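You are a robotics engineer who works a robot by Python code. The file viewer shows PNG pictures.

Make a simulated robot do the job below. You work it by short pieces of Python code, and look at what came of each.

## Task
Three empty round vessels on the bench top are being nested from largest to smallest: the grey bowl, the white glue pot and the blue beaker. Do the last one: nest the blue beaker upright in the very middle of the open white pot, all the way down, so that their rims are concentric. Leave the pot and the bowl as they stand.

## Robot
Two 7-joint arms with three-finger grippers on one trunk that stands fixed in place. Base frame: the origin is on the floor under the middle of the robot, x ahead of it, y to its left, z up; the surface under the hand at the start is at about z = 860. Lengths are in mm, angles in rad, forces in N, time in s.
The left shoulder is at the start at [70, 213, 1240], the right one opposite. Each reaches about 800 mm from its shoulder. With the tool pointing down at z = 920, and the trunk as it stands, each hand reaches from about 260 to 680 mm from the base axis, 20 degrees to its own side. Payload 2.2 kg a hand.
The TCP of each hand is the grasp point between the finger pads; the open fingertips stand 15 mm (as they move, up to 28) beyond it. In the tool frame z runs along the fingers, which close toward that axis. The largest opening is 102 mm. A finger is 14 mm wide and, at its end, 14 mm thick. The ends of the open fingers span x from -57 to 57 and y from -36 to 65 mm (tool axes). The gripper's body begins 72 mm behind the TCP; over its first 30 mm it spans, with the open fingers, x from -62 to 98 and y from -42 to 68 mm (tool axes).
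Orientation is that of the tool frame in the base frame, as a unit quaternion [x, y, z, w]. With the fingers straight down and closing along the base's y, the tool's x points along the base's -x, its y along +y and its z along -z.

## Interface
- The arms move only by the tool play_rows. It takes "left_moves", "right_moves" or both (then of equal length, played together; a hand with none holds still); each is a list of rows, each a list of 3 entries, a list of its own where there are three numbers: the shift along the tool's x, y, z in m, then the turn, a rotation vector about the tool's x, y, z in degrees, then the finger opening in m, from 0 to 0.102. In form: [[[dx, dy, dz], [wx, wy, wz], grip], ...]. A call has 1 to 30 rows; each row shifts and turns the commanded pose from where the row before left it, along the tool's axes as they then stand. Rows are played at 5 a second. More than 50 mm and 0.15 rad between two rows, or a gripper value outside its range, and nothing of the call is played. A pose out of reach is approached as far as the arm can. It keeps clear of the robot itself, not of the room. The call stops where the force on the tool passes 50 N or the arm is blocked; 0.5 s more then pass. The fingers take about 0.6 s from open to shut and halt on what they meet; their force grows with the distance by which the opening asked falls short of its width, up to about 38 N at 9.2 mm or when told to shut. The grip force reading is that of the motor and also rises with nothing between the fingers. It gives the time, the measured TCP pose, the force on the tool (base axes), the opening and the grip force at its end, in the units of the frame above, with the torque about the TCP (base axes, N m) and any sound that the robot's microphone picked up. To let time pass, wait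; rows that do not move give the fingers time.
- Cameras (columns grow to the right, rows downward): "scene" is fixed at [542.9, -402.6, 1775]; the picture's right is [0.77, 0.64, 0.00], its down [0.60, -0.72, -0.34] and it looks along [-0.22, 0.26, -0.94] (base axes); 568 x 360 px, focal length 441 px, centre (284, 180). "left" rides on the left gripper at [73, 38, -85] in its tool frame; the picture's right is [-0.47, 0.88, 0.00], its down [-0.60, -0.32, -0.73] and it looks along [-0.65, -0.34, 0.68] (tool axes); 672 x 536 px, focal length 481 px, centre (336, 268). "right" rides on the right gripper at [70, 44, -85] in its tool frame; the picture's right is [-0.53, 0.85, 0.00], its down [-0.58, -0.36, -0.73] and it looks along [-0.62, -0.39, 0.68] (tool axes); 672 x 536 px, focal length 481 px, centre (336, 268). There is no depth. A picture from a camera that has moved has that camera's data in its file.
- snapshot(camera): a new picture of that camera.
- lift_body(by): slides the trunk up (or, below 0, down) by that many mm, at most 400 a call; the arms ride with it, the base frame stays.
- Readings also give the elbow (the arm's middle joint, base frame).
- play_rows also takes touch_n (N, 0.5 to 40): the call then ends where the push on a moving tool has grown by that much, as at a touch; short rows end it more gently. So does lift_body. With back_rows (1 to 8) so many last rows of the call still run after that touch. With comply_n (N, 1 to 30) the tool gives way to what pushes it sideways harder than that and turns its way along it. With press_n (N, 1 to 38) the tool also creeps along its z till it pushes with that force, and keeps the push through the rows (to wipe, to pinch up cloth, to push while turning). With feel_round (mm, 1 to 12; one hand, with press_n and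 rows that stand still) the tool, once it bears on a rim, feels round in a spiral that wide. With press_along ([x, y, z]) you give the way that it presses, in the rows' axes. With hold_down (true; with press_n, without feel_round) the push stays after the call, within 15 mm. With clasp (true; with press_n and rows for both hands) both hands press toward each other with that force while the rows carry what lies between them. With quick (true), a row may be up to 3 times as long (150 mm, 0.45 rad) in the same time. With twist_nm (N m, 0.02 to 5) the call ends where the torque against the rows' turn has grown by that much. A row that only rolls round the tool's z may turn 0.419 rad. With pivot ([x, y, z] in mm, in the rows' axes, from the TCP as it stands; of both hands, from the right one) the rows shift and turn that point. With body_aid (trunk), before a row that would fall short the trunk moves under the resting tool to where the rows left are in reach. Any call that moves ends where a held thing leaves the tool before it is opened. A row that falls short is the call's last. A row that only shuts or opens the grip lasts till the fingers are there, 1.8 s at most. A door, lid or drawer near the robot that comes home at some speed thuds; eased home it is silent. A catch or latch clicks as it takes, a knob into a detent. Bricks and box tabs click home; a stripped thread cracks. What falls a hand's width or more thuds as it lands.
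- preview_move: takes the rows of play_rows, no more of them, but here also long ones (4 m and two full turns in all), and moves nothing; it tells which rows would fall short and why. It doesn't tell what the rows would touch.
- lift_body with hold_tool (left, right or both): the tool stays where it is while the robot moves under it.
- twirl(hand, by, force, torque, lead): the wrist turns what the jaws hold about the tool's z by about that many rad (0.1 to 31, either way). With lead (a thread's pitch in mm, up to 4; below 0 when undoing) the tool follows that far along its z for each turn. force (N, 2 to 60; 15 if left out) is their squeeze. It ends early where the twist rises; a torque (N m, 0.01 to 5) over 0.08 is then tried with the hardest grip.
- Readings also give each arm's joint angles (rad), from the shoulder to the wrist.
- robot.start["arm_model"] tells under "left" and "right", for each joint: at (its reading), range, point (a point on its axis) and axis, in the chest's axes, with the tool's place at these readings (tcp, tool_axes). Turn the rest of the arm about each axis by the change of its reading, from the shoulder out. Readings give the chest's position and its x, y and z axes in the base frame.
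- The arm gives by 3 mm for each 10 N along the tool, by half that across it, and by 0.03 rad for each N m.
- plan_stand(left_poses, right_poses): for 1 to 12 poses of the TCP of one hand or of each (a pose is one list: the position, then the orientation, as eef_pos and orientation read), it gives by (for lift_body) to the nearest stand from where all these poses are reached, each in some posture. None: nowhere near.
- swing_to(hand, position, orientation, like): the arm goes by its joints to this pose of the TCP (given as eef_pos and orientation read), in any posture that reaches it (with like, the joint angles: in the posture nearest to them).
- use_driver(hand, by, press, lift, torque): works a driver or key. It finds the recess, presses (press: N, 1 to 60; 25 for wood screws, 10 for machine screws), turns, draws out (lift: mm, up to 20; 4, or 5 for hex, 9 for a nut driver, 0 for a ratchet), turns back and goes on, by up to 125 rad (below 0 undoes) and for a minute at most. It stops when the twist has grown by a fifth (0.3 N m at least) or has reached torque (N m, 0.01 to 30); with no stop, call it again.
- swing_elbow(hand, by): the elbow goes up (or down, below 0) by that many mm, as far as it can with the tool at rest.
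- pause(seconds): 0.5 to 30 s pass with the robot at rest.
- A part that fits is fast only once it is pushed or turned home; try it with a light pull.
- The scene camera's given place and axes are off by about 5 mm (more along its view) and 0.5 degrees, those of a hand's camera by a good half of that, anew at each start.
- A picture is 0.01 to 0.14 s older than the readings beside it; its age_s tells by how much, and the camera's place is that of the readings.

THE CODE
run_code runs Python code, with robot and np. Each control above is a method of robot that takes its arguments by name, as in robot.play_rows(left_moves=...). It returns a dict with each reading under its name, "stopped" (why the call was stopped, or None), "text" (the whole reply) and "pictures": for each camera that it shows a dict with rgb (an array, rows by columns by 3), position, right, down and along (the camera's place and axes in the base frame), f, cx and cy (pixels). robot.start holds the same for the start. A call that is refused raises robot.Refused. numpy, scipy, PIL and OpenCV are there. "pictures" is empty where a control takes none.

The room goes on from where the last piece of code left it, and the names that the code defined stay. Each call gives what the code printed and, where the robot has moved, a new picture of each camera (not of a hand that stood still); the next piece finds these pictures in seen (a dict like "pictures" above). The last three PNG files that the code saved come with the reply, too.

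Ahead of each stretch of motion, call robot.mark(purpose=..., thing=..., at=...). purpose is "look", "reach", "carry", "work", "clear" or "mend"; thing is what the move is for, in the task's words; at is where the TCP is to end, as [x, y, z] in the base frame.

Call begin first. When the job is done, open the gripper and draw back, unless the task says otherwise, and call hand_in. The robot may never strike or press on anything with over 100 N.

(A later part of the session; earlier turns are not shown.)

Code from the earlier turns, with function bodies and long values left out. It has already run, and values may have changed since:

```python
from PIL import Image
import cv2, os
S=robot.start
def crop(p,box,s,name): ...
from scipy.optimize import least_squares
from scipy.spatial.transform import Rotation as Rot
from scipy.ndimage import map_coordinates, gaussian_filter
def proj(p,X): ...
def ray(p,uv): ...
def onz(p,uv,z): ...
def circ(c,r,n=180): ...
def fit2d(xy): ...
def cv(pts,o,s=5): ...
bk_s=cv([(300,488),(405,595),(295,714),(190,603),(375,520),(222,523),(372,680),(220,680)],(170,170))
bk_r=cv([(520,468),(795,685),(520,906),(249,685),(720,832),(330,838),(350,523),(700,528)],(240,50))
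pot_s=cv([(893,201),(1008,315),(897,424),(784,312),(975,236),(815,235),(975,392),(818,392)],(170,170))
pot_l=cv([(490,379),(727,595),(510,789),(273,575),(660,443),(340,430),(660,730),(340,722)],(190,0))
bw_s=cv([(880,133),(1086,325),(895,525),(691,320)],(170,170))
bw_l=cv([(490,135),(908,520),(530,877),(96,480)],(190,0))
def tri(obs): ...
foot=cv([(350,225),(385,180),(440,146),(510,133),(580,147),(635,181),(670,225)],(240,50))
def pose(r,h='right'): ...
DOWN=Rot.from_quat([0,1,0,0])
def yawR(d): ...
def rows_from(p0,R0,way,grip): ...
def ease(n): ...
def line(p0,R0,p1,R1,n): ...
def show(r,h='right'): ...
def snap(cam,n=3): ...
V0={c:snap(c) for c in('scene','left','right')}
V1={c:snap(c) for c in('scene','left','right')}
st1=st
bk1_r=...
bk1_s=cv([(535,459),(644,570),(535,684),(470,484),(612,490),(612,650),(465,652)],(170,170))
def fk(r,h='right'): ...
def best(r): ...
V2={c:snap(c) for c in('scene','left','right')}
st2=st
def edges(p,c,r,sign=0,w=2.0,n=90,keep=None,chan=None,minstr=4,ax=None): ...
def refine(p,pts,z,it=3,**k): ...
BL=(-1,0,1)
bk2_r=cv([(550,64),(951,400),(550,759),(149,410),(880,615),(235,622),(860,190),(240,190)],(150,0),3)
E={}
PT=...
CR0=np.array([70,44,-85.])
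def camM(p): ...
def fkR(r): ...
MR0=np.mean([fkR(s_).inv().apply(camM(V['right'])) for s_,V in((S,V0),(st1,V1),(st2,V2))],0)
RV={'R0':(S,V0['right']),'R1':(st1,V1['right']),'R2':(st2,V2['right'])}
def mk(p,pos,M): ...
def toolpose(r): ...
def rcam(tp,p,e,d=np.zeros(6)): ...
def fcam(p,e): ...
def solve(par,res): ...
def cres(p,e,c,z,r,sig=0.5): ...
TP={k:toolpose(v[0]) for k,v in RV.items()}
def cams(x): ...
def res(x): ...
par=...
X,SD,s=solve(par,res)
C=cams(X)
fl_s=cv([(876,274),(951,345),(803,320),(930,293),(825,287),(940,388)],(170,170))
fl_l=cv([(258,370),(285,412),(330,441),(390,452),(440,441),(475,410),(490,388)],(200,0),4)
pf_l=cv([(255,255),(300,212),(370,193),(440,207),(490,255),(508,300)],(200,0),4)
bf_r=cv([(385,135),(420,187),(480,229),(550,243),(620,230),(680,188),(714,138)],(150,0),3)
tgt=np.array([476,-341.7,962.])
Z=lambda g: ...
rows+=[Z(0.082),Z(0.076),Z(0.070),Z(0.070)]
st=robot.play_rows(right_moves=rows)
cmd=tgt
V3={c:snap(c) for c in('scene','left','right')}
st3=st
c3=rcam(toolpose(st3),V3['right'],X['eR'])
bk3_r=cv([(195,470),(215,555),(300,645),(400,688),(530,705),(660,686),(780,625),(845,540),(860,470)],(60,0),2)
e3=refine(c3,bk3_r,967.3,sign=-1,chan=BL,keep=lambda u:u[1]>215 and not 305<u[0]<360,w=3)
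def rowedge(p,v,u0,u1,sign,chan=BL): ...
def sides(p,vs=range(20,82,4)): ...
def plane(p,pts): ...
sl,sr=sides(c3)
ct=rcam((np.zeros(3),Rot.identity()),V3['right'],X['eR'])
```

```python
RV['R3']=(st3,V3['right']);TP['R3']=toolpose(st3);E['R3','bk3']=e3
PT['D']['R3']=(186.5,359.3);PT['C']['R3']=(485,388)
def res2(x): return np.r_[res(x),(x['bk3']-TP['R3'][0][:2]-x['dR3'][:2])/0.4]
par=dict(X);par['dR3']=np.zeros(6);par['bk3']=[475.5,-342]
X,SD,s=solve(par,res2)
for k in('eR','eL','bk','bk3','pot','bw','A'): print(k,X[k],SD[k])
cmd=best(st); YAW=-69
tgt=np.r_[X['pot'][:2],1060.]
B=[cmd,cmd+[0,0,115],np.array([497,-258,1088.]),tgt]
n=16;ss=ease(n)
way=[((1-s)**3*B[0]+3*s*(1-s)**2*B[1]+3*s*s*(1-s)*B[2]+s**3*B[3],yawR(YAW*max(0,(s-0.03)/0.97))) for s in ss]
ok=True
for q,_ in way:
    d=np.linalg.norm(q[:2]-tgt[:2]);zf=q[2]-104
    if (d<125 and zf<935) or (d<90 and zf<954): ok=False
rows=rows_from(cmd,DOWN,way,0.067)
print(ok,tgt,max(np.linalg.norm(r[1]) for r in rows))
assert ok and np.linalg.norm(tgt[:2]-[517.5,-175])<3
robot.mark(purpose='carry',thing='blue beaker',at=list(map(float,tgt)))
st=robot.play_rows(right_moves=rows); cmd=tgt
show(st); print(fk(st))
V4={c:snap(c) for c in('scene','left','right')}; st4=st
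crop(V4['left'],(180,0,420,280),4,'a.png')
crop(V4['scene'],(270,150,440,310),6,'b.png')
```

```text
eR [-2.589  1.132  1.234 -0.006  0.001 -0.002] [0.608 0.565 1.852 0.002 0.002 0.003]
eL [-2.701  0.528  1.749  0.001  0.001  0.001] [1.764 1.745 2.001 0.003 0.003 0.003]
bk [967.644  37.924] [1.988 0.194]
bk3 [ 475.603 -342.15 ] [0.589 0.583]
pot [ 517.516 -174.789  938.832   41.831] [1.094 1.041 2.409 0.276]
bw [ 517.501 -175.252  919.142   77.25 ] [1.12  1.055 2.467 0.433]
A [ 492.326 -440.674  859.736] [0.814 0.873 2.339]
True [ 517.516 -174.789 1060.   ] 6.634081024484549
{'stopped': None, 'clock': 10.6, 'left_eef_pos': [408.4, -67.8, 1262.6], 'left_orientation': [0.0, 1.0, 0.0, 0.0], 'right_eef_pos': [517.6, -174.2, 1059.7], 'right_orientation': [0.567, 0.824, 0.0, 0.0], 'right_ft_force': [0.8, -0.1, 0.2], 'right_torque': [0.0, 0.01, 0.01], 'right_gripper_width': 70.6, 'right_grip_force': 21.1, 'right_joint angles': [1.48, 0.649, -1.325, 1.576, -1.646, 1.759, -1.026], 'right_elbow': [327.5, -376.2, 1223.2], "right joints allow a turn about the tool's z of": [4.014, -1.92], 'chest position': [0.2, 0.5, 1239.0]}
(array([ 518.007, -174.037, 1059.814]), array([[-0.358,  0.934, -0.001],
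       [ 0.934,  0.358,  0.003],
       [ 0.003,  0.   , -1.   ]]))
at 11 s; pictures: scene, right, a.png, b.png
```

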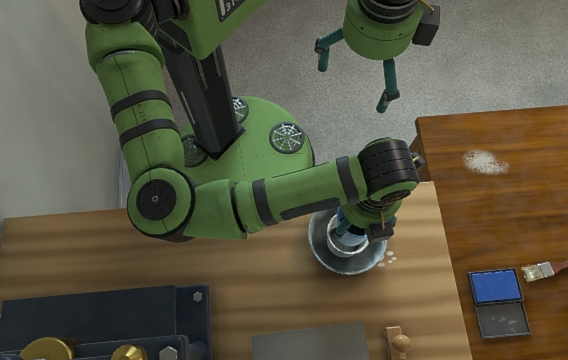

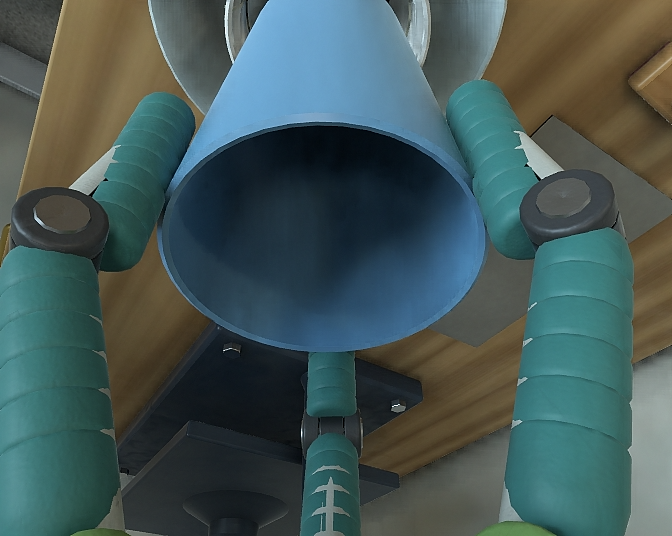

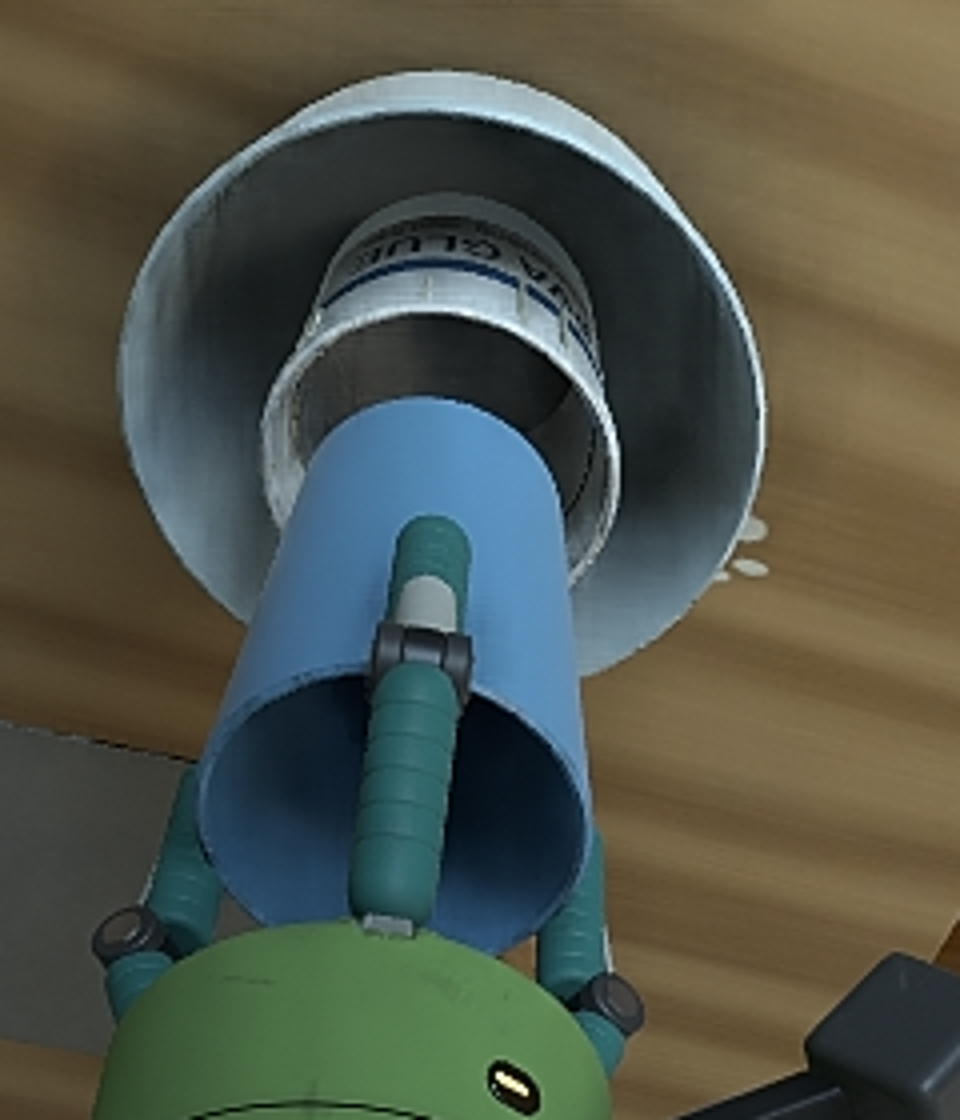

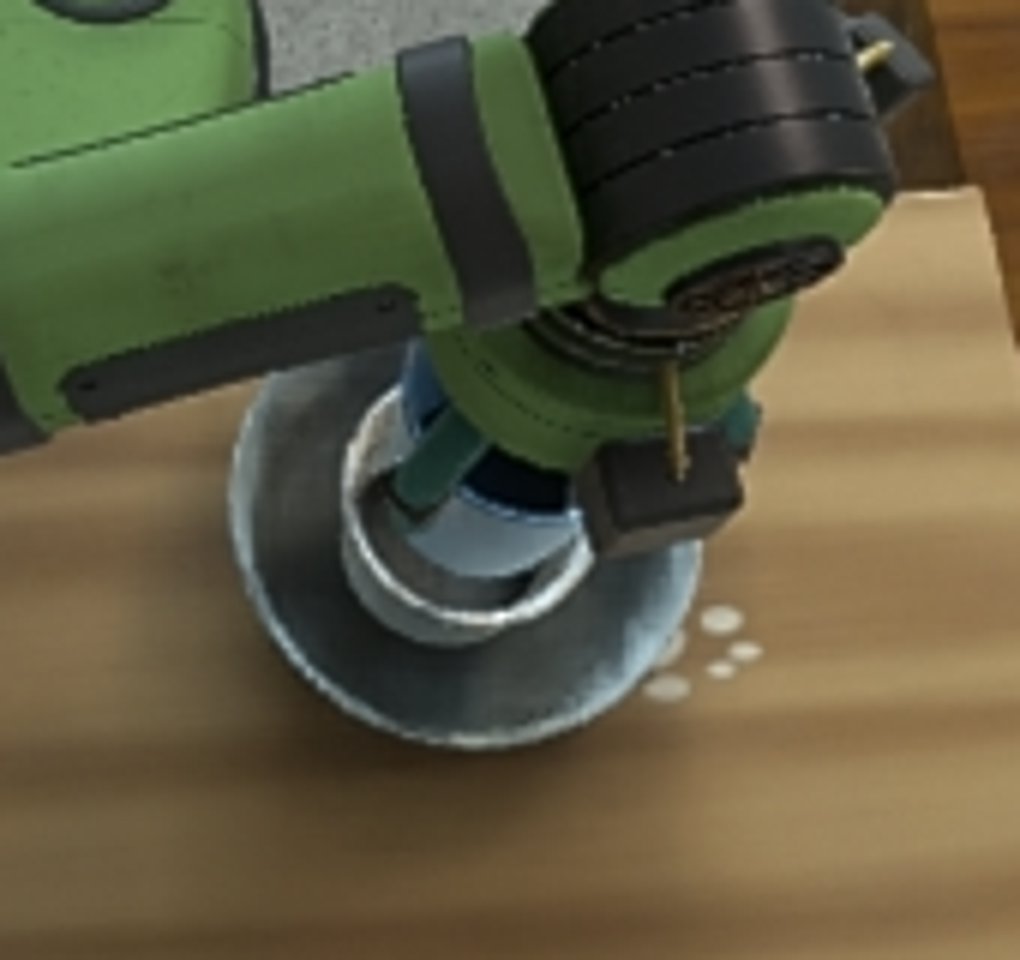

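```python
def refine2(p,c,z,r,it=2,**k):
    for _ in range(it):
        e=edges(p,[*c,z],r,**k)
        for _ in range(3):
            xy=onz(p,e,z)[:,:2]
            f=least_squares(lambda x:np.r_[(np.linalg.norm(xy-x[:2],axis=1)-x[2])/0.2,(x[:2]-c)/1.5,(x[2]-r)/0.7],[*c,r])
            d=np.linalg.norm(xy-f.x[:2],axis=1)-f.x[2]; e=e[np.abs(d)<2.3*d.std()+1e-6]
        c,r=f.x[:2],f.x[2]
    print('fit',c,round(r,2),round(d.std(),3),len(e)); return e
c4=rcam(toolpose(st4),V4['right'],X['eR']); C=cams(X)
L4=dict(C['L'],rgb=V4['left']['rgb']); S4=dict(C['S'],rgb=V4['scene']['rgb'])
pc=X['pot'][:2];pz,pr_=X['pot'][2:]
dz=best(st4)[2]-best(st3)[2]; zr=X['bk'][0]+dz; zf=858.7+dz
print('tcp',best(st4),'rim z',zr,'foot z',zf)
print('right: beaker rim'); e4=refine2(c4,pc,zr,38,sign=-1,chan=BL,keep=lambda u:u[1]>215 and not 305<u[0]<360,w=4)
sl,sr=sides(c4); print('side normals',plane(c4,sl),plane(c4,sr)); print(sl[[0,-1]],sr[[0,-1]])
print('right: pot rim'); ep4=refine2(c4,pc,pz,pr_,sign=-1,keep=lambda u:u[1]<56,w=3,n=240)
print('right: bowl rim'); eb4=refine2(c4,X['bw'][:2],X['bw'][2],X['bw'][3],sign=-1,chan=BL,keep=lambda u:u[1]<75,w=3,n=240)
print('left: pot'); elp=refine2(L4,pc,pz,pr_,sign=-1,keep=lambda u:u[1]<128,w=1.5)
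print('left: foot'); elf=refine2(L4,pc,zf,30.4,sign=-1,chan=BL,keep=lambda u:u[1]<112+(u[0]-258)*0.15,w=2.5)
print('left: bk rim'); elr=refine2(L4,pc,zr,38,sign=-1,chan=(0,-1,1),keep=lambda u:200<u[1]<228 and not 262<u[0]<296,w=2.5,minstr=2)
print('scene: foot'); esf=refine2(S4,pc,zf,30.4,sign=-1,chan=BL,keep=lambda u:u[1]>241,w=2)
crop(V4['right'],(140,0,520,130),4,'a.png')
crop(V4['right'],(200,100,580,430),3,'b.png')
```

```text
tcp [ 517.885 -174.086 1059.78 ] rim z 1065.1304462317376 foot z 956.1860786491001
right: beaker rim
fit [ 517.473 -174.593] 37.54 0.17 49
side normals [ 0.7   -0.711  0.074] [0.989 0.142 0.032]
[[256.4  20. ]
 [224.8  80. ]] [[428.1  20. ]
 [426.4  80. ]]
right: pot rim
fit [ 518.299 -172.722] 42.1 0.046 37
right: bowl rim
fit [ 518.053 -173.022] 77.51 0.054 29
left: pot
fit [ 517.455 -174.528] 41.76 0.4 48
left: foot
fit [ 517.547 -175.726] 29.44 0.048 32
left: bk rim
fit [ 517.651 -175.102] 37.4 0.279 20
scene: foot
fit [ 517.936 -175.841] 30.09 0.128 24
at 11 s; pictures: a.png, b.png
```

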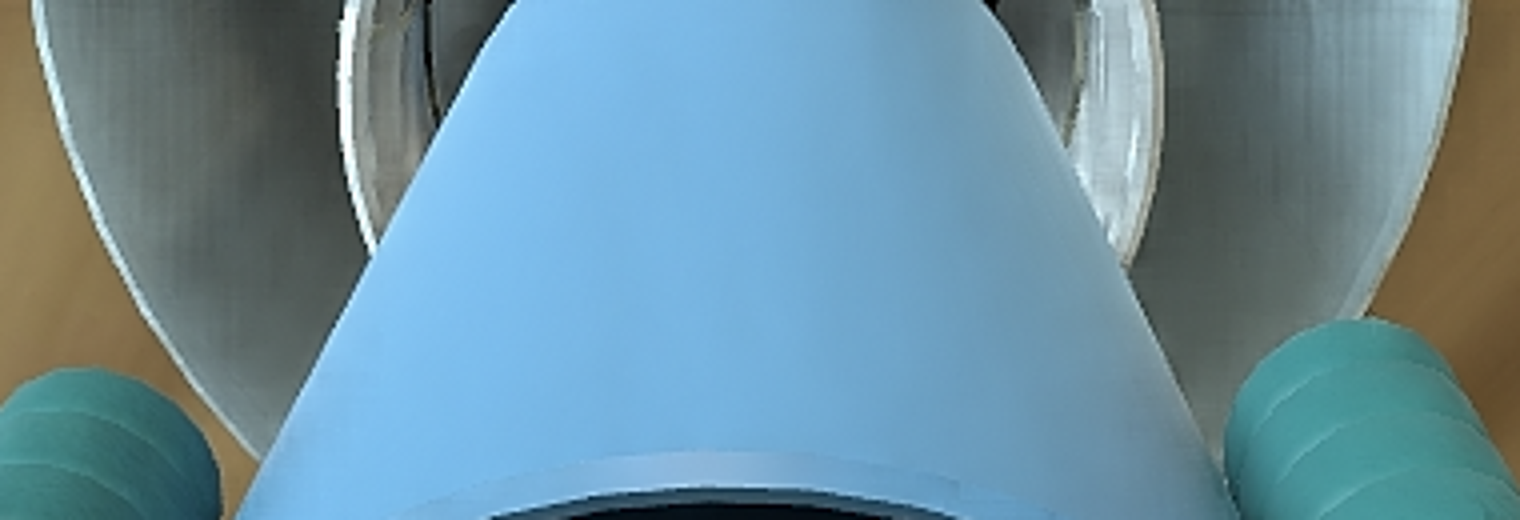

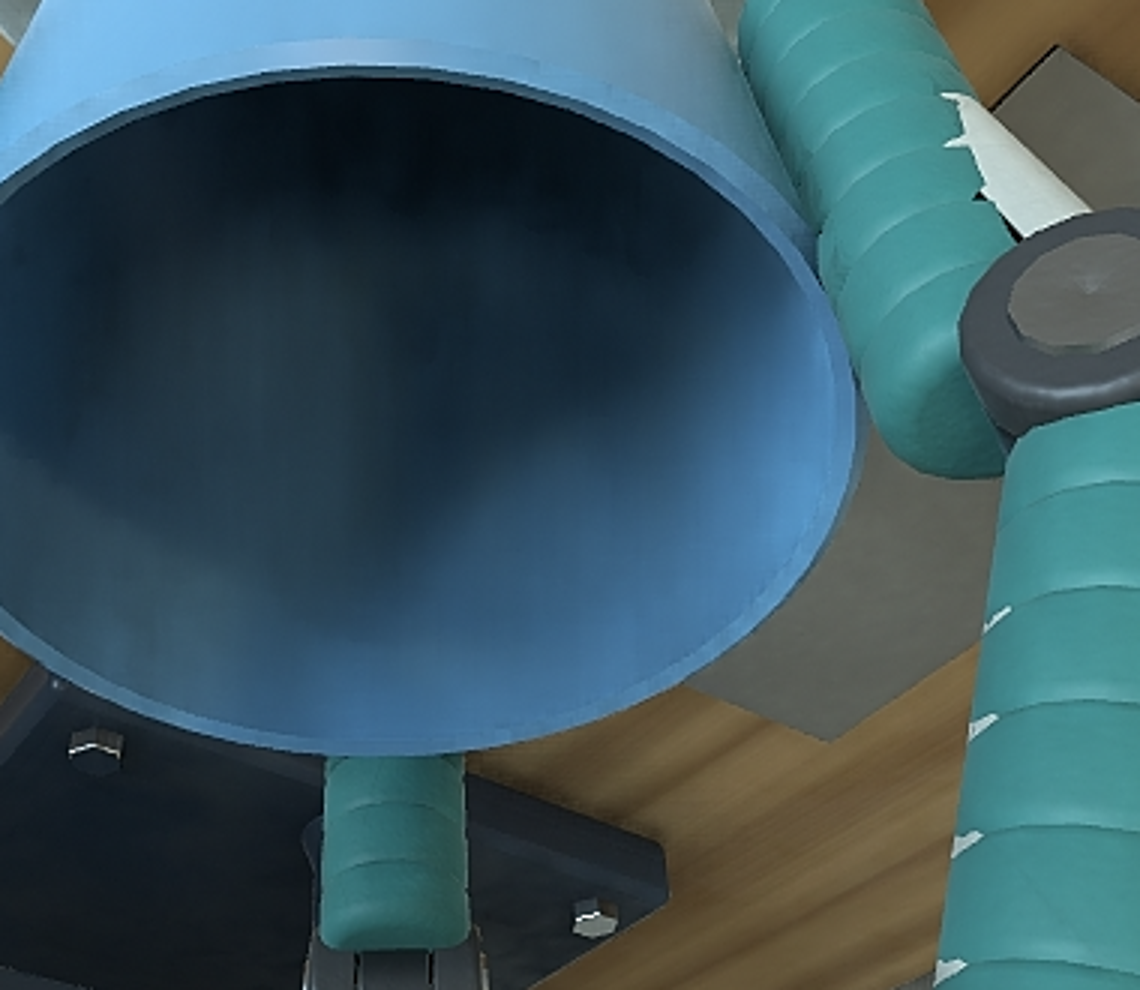

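```python
RV['R4']=(st4,V4['right']);TP['R4']=toolpose(st4)
E['R4','bk4']=e3;E['R4','pot']=ep4;E['R4','bw']=eb4
e4r=E.pop(('R4','bk4'))
PT['B']['R4']=(552,115);PT['A']['R4']=(477.3,347.3);PT['b1']['R4']=(232,353);PT['b2']['R4']=(398.3,408.7)
ef0=refine2(C['R0'],X['bk0'],858.7,30.3,sign=-1,chan=BL,keep=lambda u:u[1]<93,w=3)
def res3(x):
    C=cams(x);dz=TP['R4'][0][2]+x['dR4'][2]-TP['R3'][0][2]-x['dR3'][2]
    zf,rf=x['ft']
    return np.r_[res2(x),cres(C['R4'],e4r,x['bk4'],x['bk'][0]+dz,x['bk'][1]),cres(C['L'],elr,x['bk4'],x['bk'][0]+dz,x['bk'][1],1.0),
      cres(C['R0'],ef0,x['bk0'],zf,rf),cres(C['L'],elf,x['f4'],zf+dz,rf),cres(C['S'],esf,x['f4'],zf+dz,rf+x['bS'][0]/2),(zf+1-x['A'][2])/1,(x['f4']-x['bk4'])/0.7]
par=dict(X);par.update(dR4=np.zeros(6),bk4=[517.6,-174.5],f4=[517.6,-175],ft=[858.7,30.2])
X,SD,s=solve(par,res3);print(s.cost)
for k in('eR','eL','eS','dR4','bk','ft','bk4','f4','pot','bw','A'): print(k,X[k],SD[k])
print('pot - foot',X['pot'][:2]-X['f4'],'pot - rim',X['pot'][:2]-X['bk4'])
C=cams(X)
for z in(862,865,868,871):
    print(z,'potfloor',fit2d(onz(C['L'],fl_l,z)[:,:2])[:2],'potfoot',fit2d(onz(C['L'],pf_l,z)[:,:2])[:2])
```

```text
fit [ 416.595 -402.514] 29.61 0.04 28
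556.8464440945863
eR [-2.968  1.045  2.503 -0.006  0.001 -0.002] [0.577 0.522 1.994 0.002 0.002 0.002]
eL [-4.095  1.748  3.285  0.004  0.001  0.   ] [1.331 1.17  2.072 0.003 0.002 0.003]
eS [ 0.115  0.025 -0.886 -0.001 -0.002 -0.003] [2.968 2.683 3.099 0.003 0.004 0.003]
dR4 [-0.11  -0.24  -0.1    0.     0.    -0.001] [0.447 0.459 0.427 0.001 0.001 0.001]
bk [966.354  37.897] [2.138 0.176]
ft [856.404  29.91 ] [2.391 0.357]
bk4 [ 517.836 -174.581] [0.526 0.555]
f4 [ 518.201 -175.011] [0.614 0.636]
pot [ 518.088 -173.797  936.412   42.29 ] [0.545 0.659 2.267 0.183]
bw [ 517.855 -174.145  916.883   77.785] [0.566 0.685 2.328 0.333]
A [ 493.332 -441.309  857.529] [0.623 0.668 2.316]
pot - foot [-0.112  1.214] pot - rim [0.253 0.784]
862 potfloor (array([ 519.391, -175.639]), np.float64(33.002764333674584)) potfoot (array([ 517.656, -173.842]), np.float64(35.31174033278591))
865 potfloor (array([ 518.218, -174.728]), np.float64(32.79886946195242)) potfoot (array([ 516.493, -172.943]), np.float64(35.09358034193885))
868 potfloor (array([ 517.045, -173.818]), np.float64(32.59497459023897)) potfoot (array([ 515.331, -172.043]), np.float64(34.8754203510702))
871 potfloor (array([ 515.872, -172.907]), np.float64(32.39107971852233)) potfoot (array([ 514.168, -171.144]), np.float64(34.657260360219695))
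at 11 s; pictures: none, as the robot has not moved
```

```python
PT['D']['R4']=PT['A'].pop('R4')
X,SD,s=solve(dict(X),res3);print(s.cost,np.abs(s.fun).max())
for k in('eR','eL','eS','dR4','bk','ft','bk4','f4','pot','bw','A'): print(k,X[k],SD[k])
print('pot - foot',X['pot'][:2]-X['f4'],'pot - rim',X['pot'][:2]-X['bk4'])
C=cams(X)
for z in(862,865,868,871):
    print(z,'potfloor',fit2d(onz(C['L'],fl_l,z)[:,:2])[:2],'potfoot',fit2d(onz(C['L'],pf_l,z)[:,:2])[:2])
```

```text
25.258122915212482 1.808068772885329
eR [-2.742  1.217  2.595 -0.006  0.001 -0.003] [0.574 0.517 2.025 0.002 0.002 0.002]
eL [-3.978  1.569  3.416  0.004  0.001  0.001] [1.324 1.164 2.104 0.002 0.002 0.003]
eS [ 0.089  0.057 -0.917 -0.001 -0.002 -0.003] [2.962 2.676 3.107 0.003 0.003 0.003]
dR4 [ 0.003 -0.289 -0.014 -0.     0.    -0.   ] [0.444 0.464 0.417 0.001 0.001 0.001]
bk [966.219  37.936] [2.166 0.175]
ft [856.28   29.873] [2.412 0.355]
bk4 [ 518.022 -174.588] [0.523 0.555]
f4 [ 518.377 -174.985] [0.609 0.634]
pot [ 518.266 -173.769  936.496   42.286] [0.537 0.658 2.288 0.182]
bw [ 518.026 -174.109  916.977   77.785] [0.555 0.683 2.347 0.332]
A [ 493.139 -441.026  857.375] [0.608 0.645 2.337]
pot - foot [-0.111  1.216] pot - rim [0.244 0.819]
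862 potfloor (array([ 519.591, -175.613]), np.float64(33.00927469054164)) potfoot (array([ 517.86 , -173.824]), np.float64(35.31919788227671))
865 potfloor (array([ 518.417, -174.704]), np.float64(32.8053947724094)) potfoot (array([ 516.697, -172.926]), np.float64(35.101050854203464))
868 potfloor (array([ 517.244, -173.795]), np.float64(32.601514854276246)) potfoot (array([ 515.535, -172.028]), np.float64(34.88290382613042))
871 potfloor (array([ 516.071, -172.886]), np.float64(32.397634936160635)) potfoot (array([ 514.372, -171.13 ]), np.float64(34.6647567980515))
at 11 s; pictures: none, as the robot has not moved
```

```python
RY=yawR(YAW); cmd=best(st)
tgt=np.r_[cmd[:2]+[0.1,1.0],982.]
robot.mark(purpose='carry',thing='blue beaker',at=[float(tgt[0]),float(tgt[1]),971.])
way=[(np.r_[tgt[:2],z],RY) for z in np.linspace(cmd[2],982,7)[1:]]
st=robot.play_rows(right_moves=rows_from(cmd,RY,way,0.067),touch_n=4)
show(st); print(fk(st))
V5={c:snap(c) for c in('scene','left','right')}; st5=st
crop(V5['left'],(200,0,390,200),5,'a.png')
crop(V5['right'],(120,0,540,220),3,'b.png')
```

```text
{'stopped': None, 'clock': 14.2, 'left_eef_pos': [408.6, -67.7, 1262.5], 'left_orientation': [-0.001, 1.0, 0.0, 0.0], 'right_eef_pos': [519.0, -174.6, 981.9], 'right_orientation': [0.567, 0.824, 0.0, 0.0], 'right_ft_force': [-0.8, 0.8, -0.4], 'right_torque': [-0.01, -0.01, 0.01], 'right_gripper_width': 70.6, 'right_grip_force': 21.5, 'right_joint angles': [1.347, 0.651, -1.384, 1.567, -1.751, 1.618, -1.042], 'right_elbow': [321.8, -373.3, 1188.8], "right joints allow a turn about the tool's z of": [4.189, -1.92], 'chest position': [0.3, 0.5, 1239.0]}
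(array([ 518.69 , -173.773,  981.905]), array([[-0.358,  0.934, -0.001],
       [ 0.934,  0.358,  0.002],
       [ 0.002, -0.001, -1.   ]]))
at 14 s; pictures: scene, right, a.png, b.png
```

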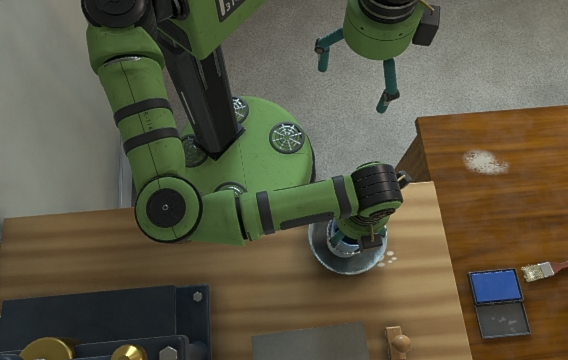

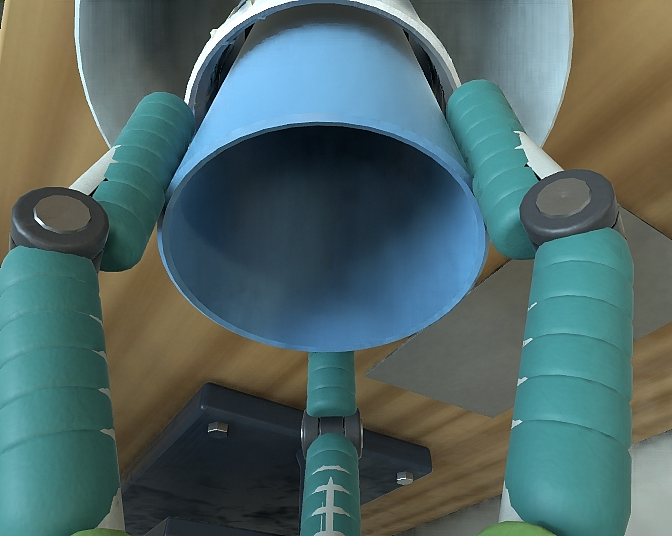

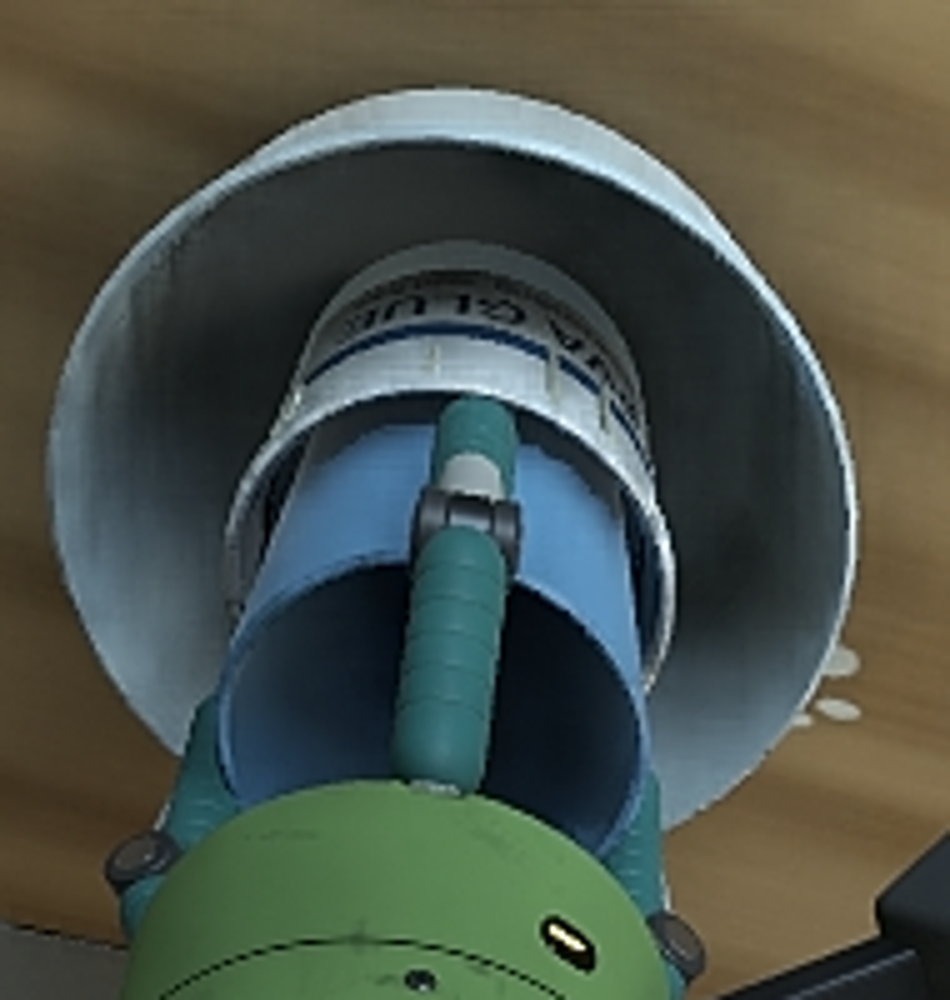

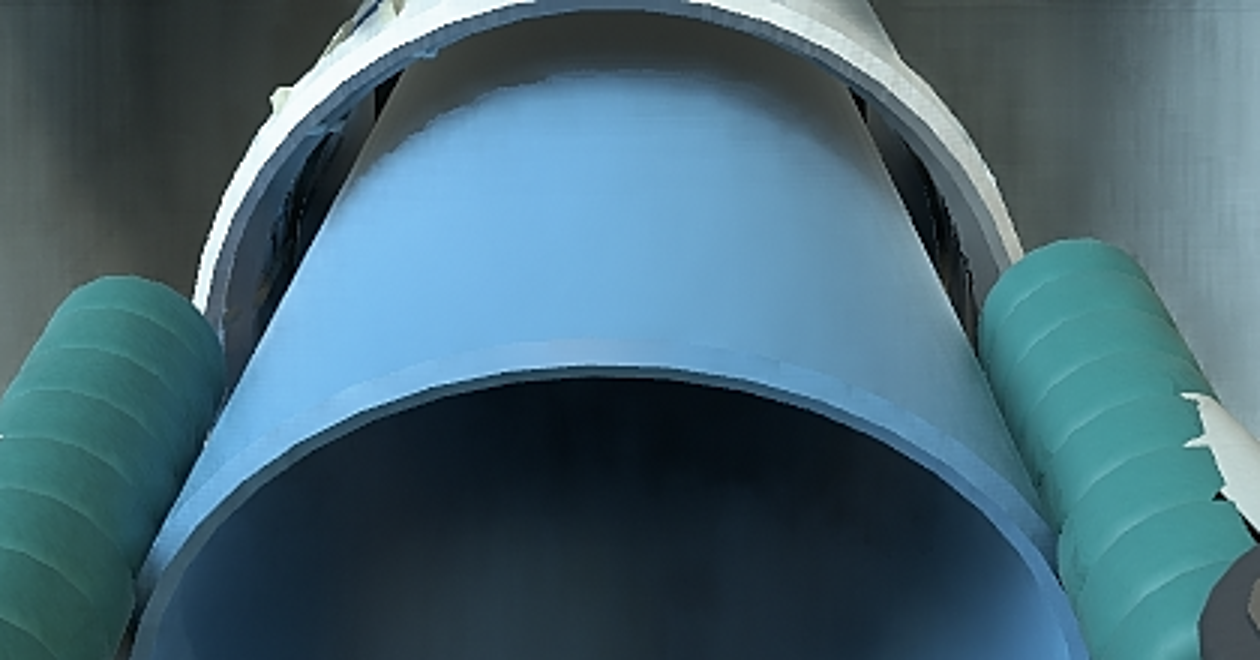

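```python
RV['R5']=(st5,V5['right']);TP['R5']=toolpose(st5)
c5=rcam(TP['R5'],V5['right'],X['eR']); L5=dict(C['L'],rgb=V5['left']['rgb'])
pc=X['pot'][:2];pz,pr_=X['pot'][2:]
dz=best(st5)[2]-best(st3)[2]; zr=X['bk'][0]+dz
print('tcp',best(st5))
print('beaker outer',fit2d(onz(c5,e3,zr)[:,:2]))
print('beaker ridge');er5=refine2(c5,pc,zr+0.8,37,sign=1,keep=lambda u:u[1]<170,w=3,n=180)
print('pot ridge');epr5=refine2(c5,pc,pz+0.8,41.2,sign=1,keep=lambda u:u[1]<(100 if u[0]<300 else 84),w=3,n=240)
print('pot outer');ep5=refine2(c5,pc,pz,pr_,sign=-1,keep=lambda u:(60<u[1]<98 if u[0]<300 else 55<u[1]<82),w=3,n=400)
print('bowl');eb5=refine2(c5,X['bw'][:2],X['bw'][2],X['bw'][3],sign=-1,chan=BL,keep=lambda u:u[1]<135,w=3,n=240)
print('left bk rim'); elr5=refine2(L5,pc,zr,38,sign=-1,chan=(0,-1,1),keep=lambda u:136<u[1]<159+(u[0]-246)*0.12,w=2.5,minstr=1.5,n=180)
E['R5','bw']=eb5
PT['A']['R5']=(366.5,375);PT['D']['R5']=(492,416.5)
def res4(x):
    C=cams(x);dz=TP['R5'][0][2]+x['dR5'][2]-TP['R3'][0][2]-x['dR3'][2]
    g=x['rid']
    return np.r_[res3(x),cres(C['R5'],e3,x['bk5'],x['bk'][0]+dz,x['bk'][1]),cres(C['L'],elr5,x['bk5'],x['bk'][0]+dz,x['bk'][1],0.8),
      cres(C['R5'],epr5,x['pot'][:2],x['pot'][2]+g[0],x['pot'][3]-g[1]),cres(C['R5'],er5,x['bk5'],x['bk'][0]+dz+g[2],x['bk'][1]-g[3]),(g-[.8,1,.8,1])/0.5,(g[:2]-g[2:])/0.3]
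par=dict(X);par.update(dR5=np.zeros(6),bk5=[518.6,-174],rid=[.8,1,.8,1])
X,SD,s=solve(par,res4);print(s.cost,np.abs(s.fun).max())
for k in('eR','dR5','bk','ft','rid','bk5','pot','bw'): print(k,X[k],SD[k])
print('pot - rim',X['pot'][:2]-X['bk5'])
```

```text
tcp [ 518.783 -174.021  981.903]
beaker outer (array([ 518.854, -174.481]), np.float64(37.99824189381393), np.float64(0.07328385513267174))
beaker ridge
fit [ 518.898 -174.324] 36.75 0.028 44
pot ridge
fit [ 518.778 -173.768] 40.87 0.023 62
pot outer
fit [ 518.891 -173.054] 41.84 0.045 28
bowl
fit [ 518.522 -174.153] 77.71 0.069 40
left bk rim
fit [ 518.55  -173.786] 37.89 0.107 41
34.08984905082622 2.477539121580132
eR [-2.924  1.039  2.608 -0.006  0.001 -0.002] [0.535 0.489 2.022 0.001 0.001 0.002]
dR5 [-0.257  0.228  0.124 -0.     0.     0.   ] [0.35  0.387 0.352 0.001 0.001 0.001]
bk [966.266  37.874] [2.152 0.158]
ft [856.252  29.894] [2.378 0.348]
rid [0.71  1.244 0.725 1.211] [0.309 0.162 0.269 0.145]
bk5 [ 518.542 -174.066] [0.458 0.507]
pot [ 518.338 -173.997  936.356   42.292] [0.459 0.568 2.21  0.167]
bw [ 518.123 -174.29   916.855   77.827] [0.468 0.575 2.249 0.299]
pot - rim [-0.204  0.069]
at 14 s; pictures: none, as the robot has not moved
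```

```python
cmd=best(st)
way=[(np.r_[cmd[:2]+[-0.2,0.25],z],RY) for z in np.linspace(cmd[2],966,13)[1:]]
st=robot.play_rows(right_moves=rows_from(cmd,RY,way,0.067),touch_n=2.5)
show(st); print(fk(st)); print(st['text'][-400:])
V6={c:snap(c) for c in('scene','left','right')}; st6=st
c6=rcam(toolpose(st6),V6['right'],X['eR'])
pc=X['pot'][:2];pz,pr_=X['pot'][2:]
zr=X['bk'][0]+best(st6)[2]-best(st3)[2]
print('beaker ridge');er6=refine2(c6,pc,zr+0.72,36.7,sign=1,keep=lambda u:u[1]<170,w=4,n=180)
print('pot ridge');epr6=refine2(c6,pc,pz+0.72,41,sign=1,keep=lambda u:u[1]<(92 if u[0]<300 else 78),w=4,n=240)
crop(V6['left'],(200,0,390,200),5,'a.png')
crop(V6['right'],(120,0,540,220),3,'b.png')
```

```text
{'stopped': "stopped in row 12 (right hand): the force on the tool changed by as much as was asked; the commanded pose now lies on the row's line, as far along as the tool got", 'clock': 17.1, 'left_eef_pos': [408.6, -67.7, 1262.4], 'left_orientation': [-0.001, 1.0, 0.0, 0.0], 'right_eef_pos': [518.4, -174.2, 971.0], 'right_orientation': [0.567, 0.824, 0.0, 0.0], 'right_ft_force': [-0.4, 0.0, 1.3], 'right_torque': [0.04, 0.02, -0.02], 'right_gripper_width': 70.6, 'right_grip_force': 21.3, 'right_joint angles': [1.328, 0.651, -1.393, 1.562, -1.765, 1.597, -1.045], 'right_elbow': [323.5, -374.6, 1181.5], "right joints allow a turn about the tool's z of": [4.189, -1.92], 'chest position': [0.3, 0.5, 1239.0]}
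(array([ 518.164, -174.335,  970.42 ]), array([[-0.357,  0.934, -0.001],
       [ 0.934,  0.357,  0.001],
       [ 0.001, -0.001, -1.   ]]))
23.5, -374.6, 1181.5]
right joints allow a turn about the tool's z of: [4.189, -1.92]
trunk travel left (down, up): [-777.0, 163.0]
chest position: [0.3, 0.5, 1239.0]
chest axes: [[1.0, 0.0, -0.0001], [0.0, 1.0, 0.0], [0.0001, 0.0, 1.0]]
stopped in row 12 (right hand): the force on the tool changed by as much as was asked; the commanded pose now lies on the row's line, as far along as the tool got
beaker ridge
fit [ 518.224 -174.674] 36.66 0.029 33
pot ridge
fit [ 518.392 -173.864] 40.95 0.025 66
at 17 s; pictures: scene, right, a.png, b.png
```

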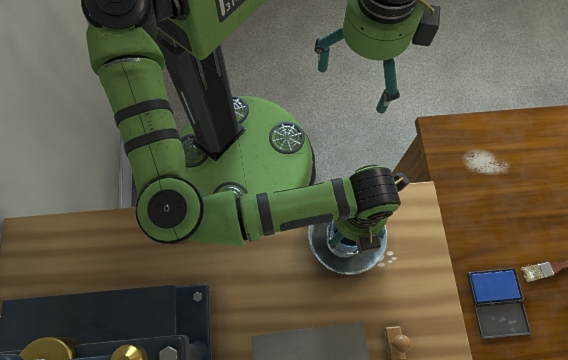

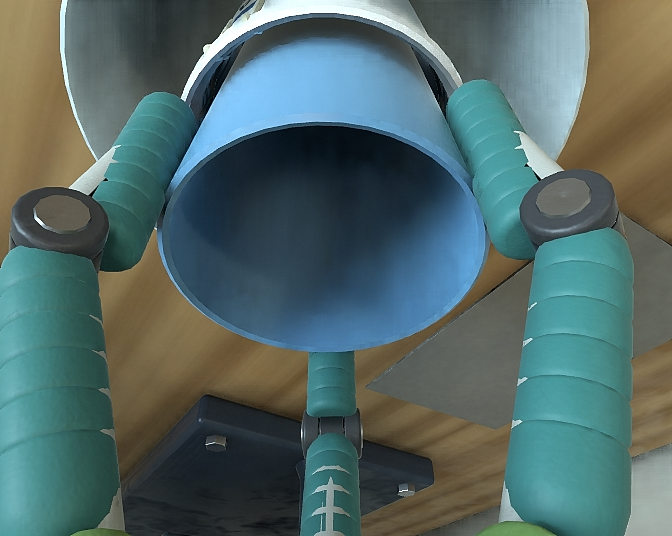

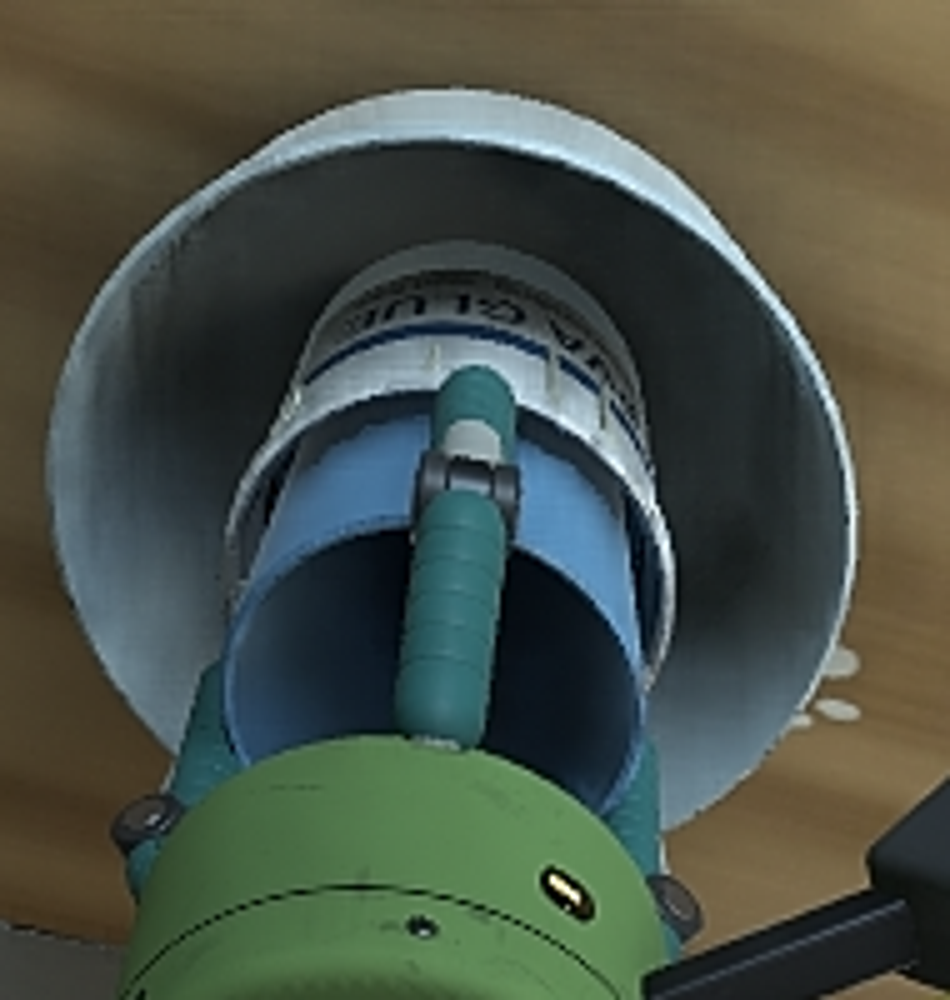

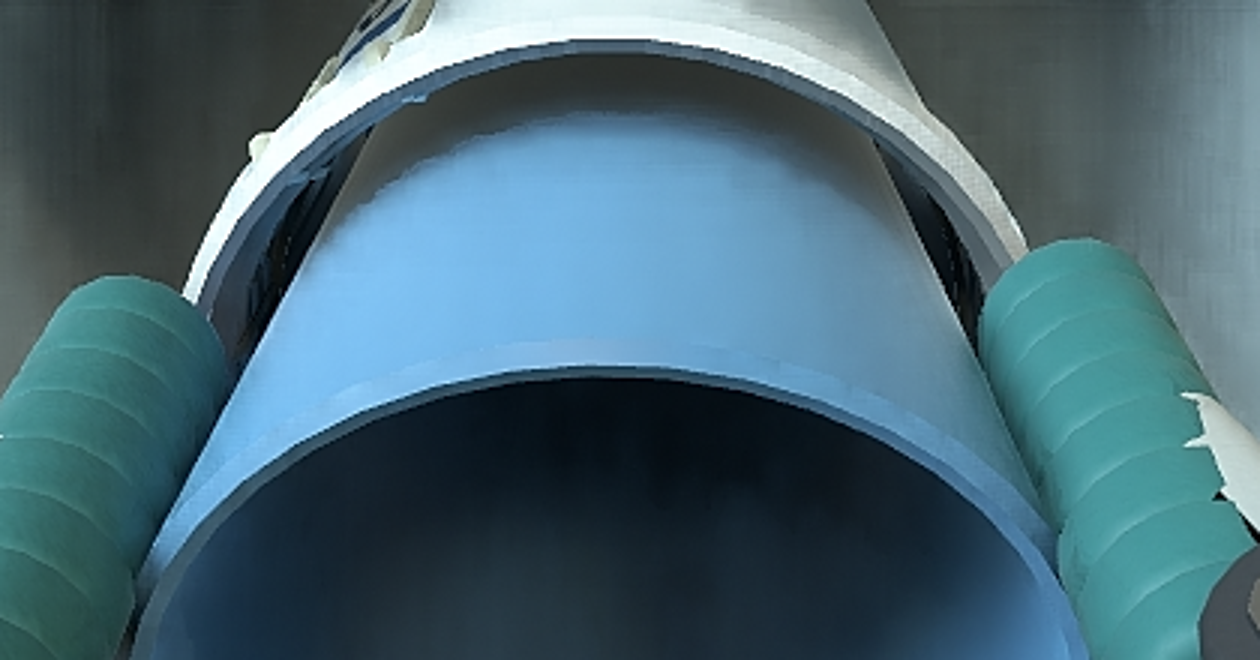

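```python
cmd=best(st); tgt=np.array([440,-280,1100.])
robot.mark(purpose='clear',thing='blue beaker',at=list(map(float,tgt)))
B=[cmd+[0,0,36],cmd+[0,0,110],tgt]
way=[(cmd+[0,0,h],RY) for h in(5,18,36)]+[((1-s)**2*B[0]+2*s*(1-s)*B[1]+s*s*B[2],RY) for s in(0.16,0.35,0.54,0.71,0.85,0.95,1)]
rows=[Z(0.072),Z(0.077),Z(0.086),Z(0.096)]+rows_from(cmd,RY,way,0.1)
st=robot.play_rows(right_moves=rows); show(st)
V7={c:snap(c) for c in('scene','left','right')}
C=cams(X); L7=dict(C['L'],rgb=V7['left']['rgb']); S7=dict(C['S'],rgb=V7['scene']['rgb'])
crop(V7['left'],(200,0,390,200),5,'a.png')
crop(V7['scene'],(295,185,405,290),9,'b.png')
im=cv2.resize(V7['left']['rgb'][40:200,220:360],None,fx=7,fy=7,interpolation=cv2.INTER_CUBIC)
for z,r,col in((zr,X['bk'][1],(255,255,0)),(pz,pr_,(255,0,0))):
    for u in proj(L7,circ([*pc,z],r,60)): cv2.circle(im,(int((u[0]-220)*7),int((u[1]-40)*7)),2,col,-1)
Image.fromarray(im).save('c.png')
```

```text
{'stopped': None, 'clock': 21.2, 'left_eef_pos': [408.7, -67.6, 1262.5], 'left_orientation': [-0.001, 1.0, 0.0, 0.0], 'right_eef_pos': [440.0, -277.8, 1100.1], 'right_orientation': [0.567, 0.824, 0.001, 0.0], 'right_ft_force': [-0.4, 0.1, -0.1], 'right_torque': [0.0, -0.02, -0.02], 'right_gripper_width': 98.0, 'right_grip_force': 0.1, 'right_joint angles': [1.492, 1.056, -1.222, 1.913, -1.513, 1.845, -1.08], 'right_elbow': [242.3, -464.5, 1235.8], "right joints allow a turn about the tool's z of": [4.014, -1.92], 'chest position': [0.4, 0.6, 1239.0]}
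at 21 s; pictures: scene, right, a.png, b.png, c.png
```

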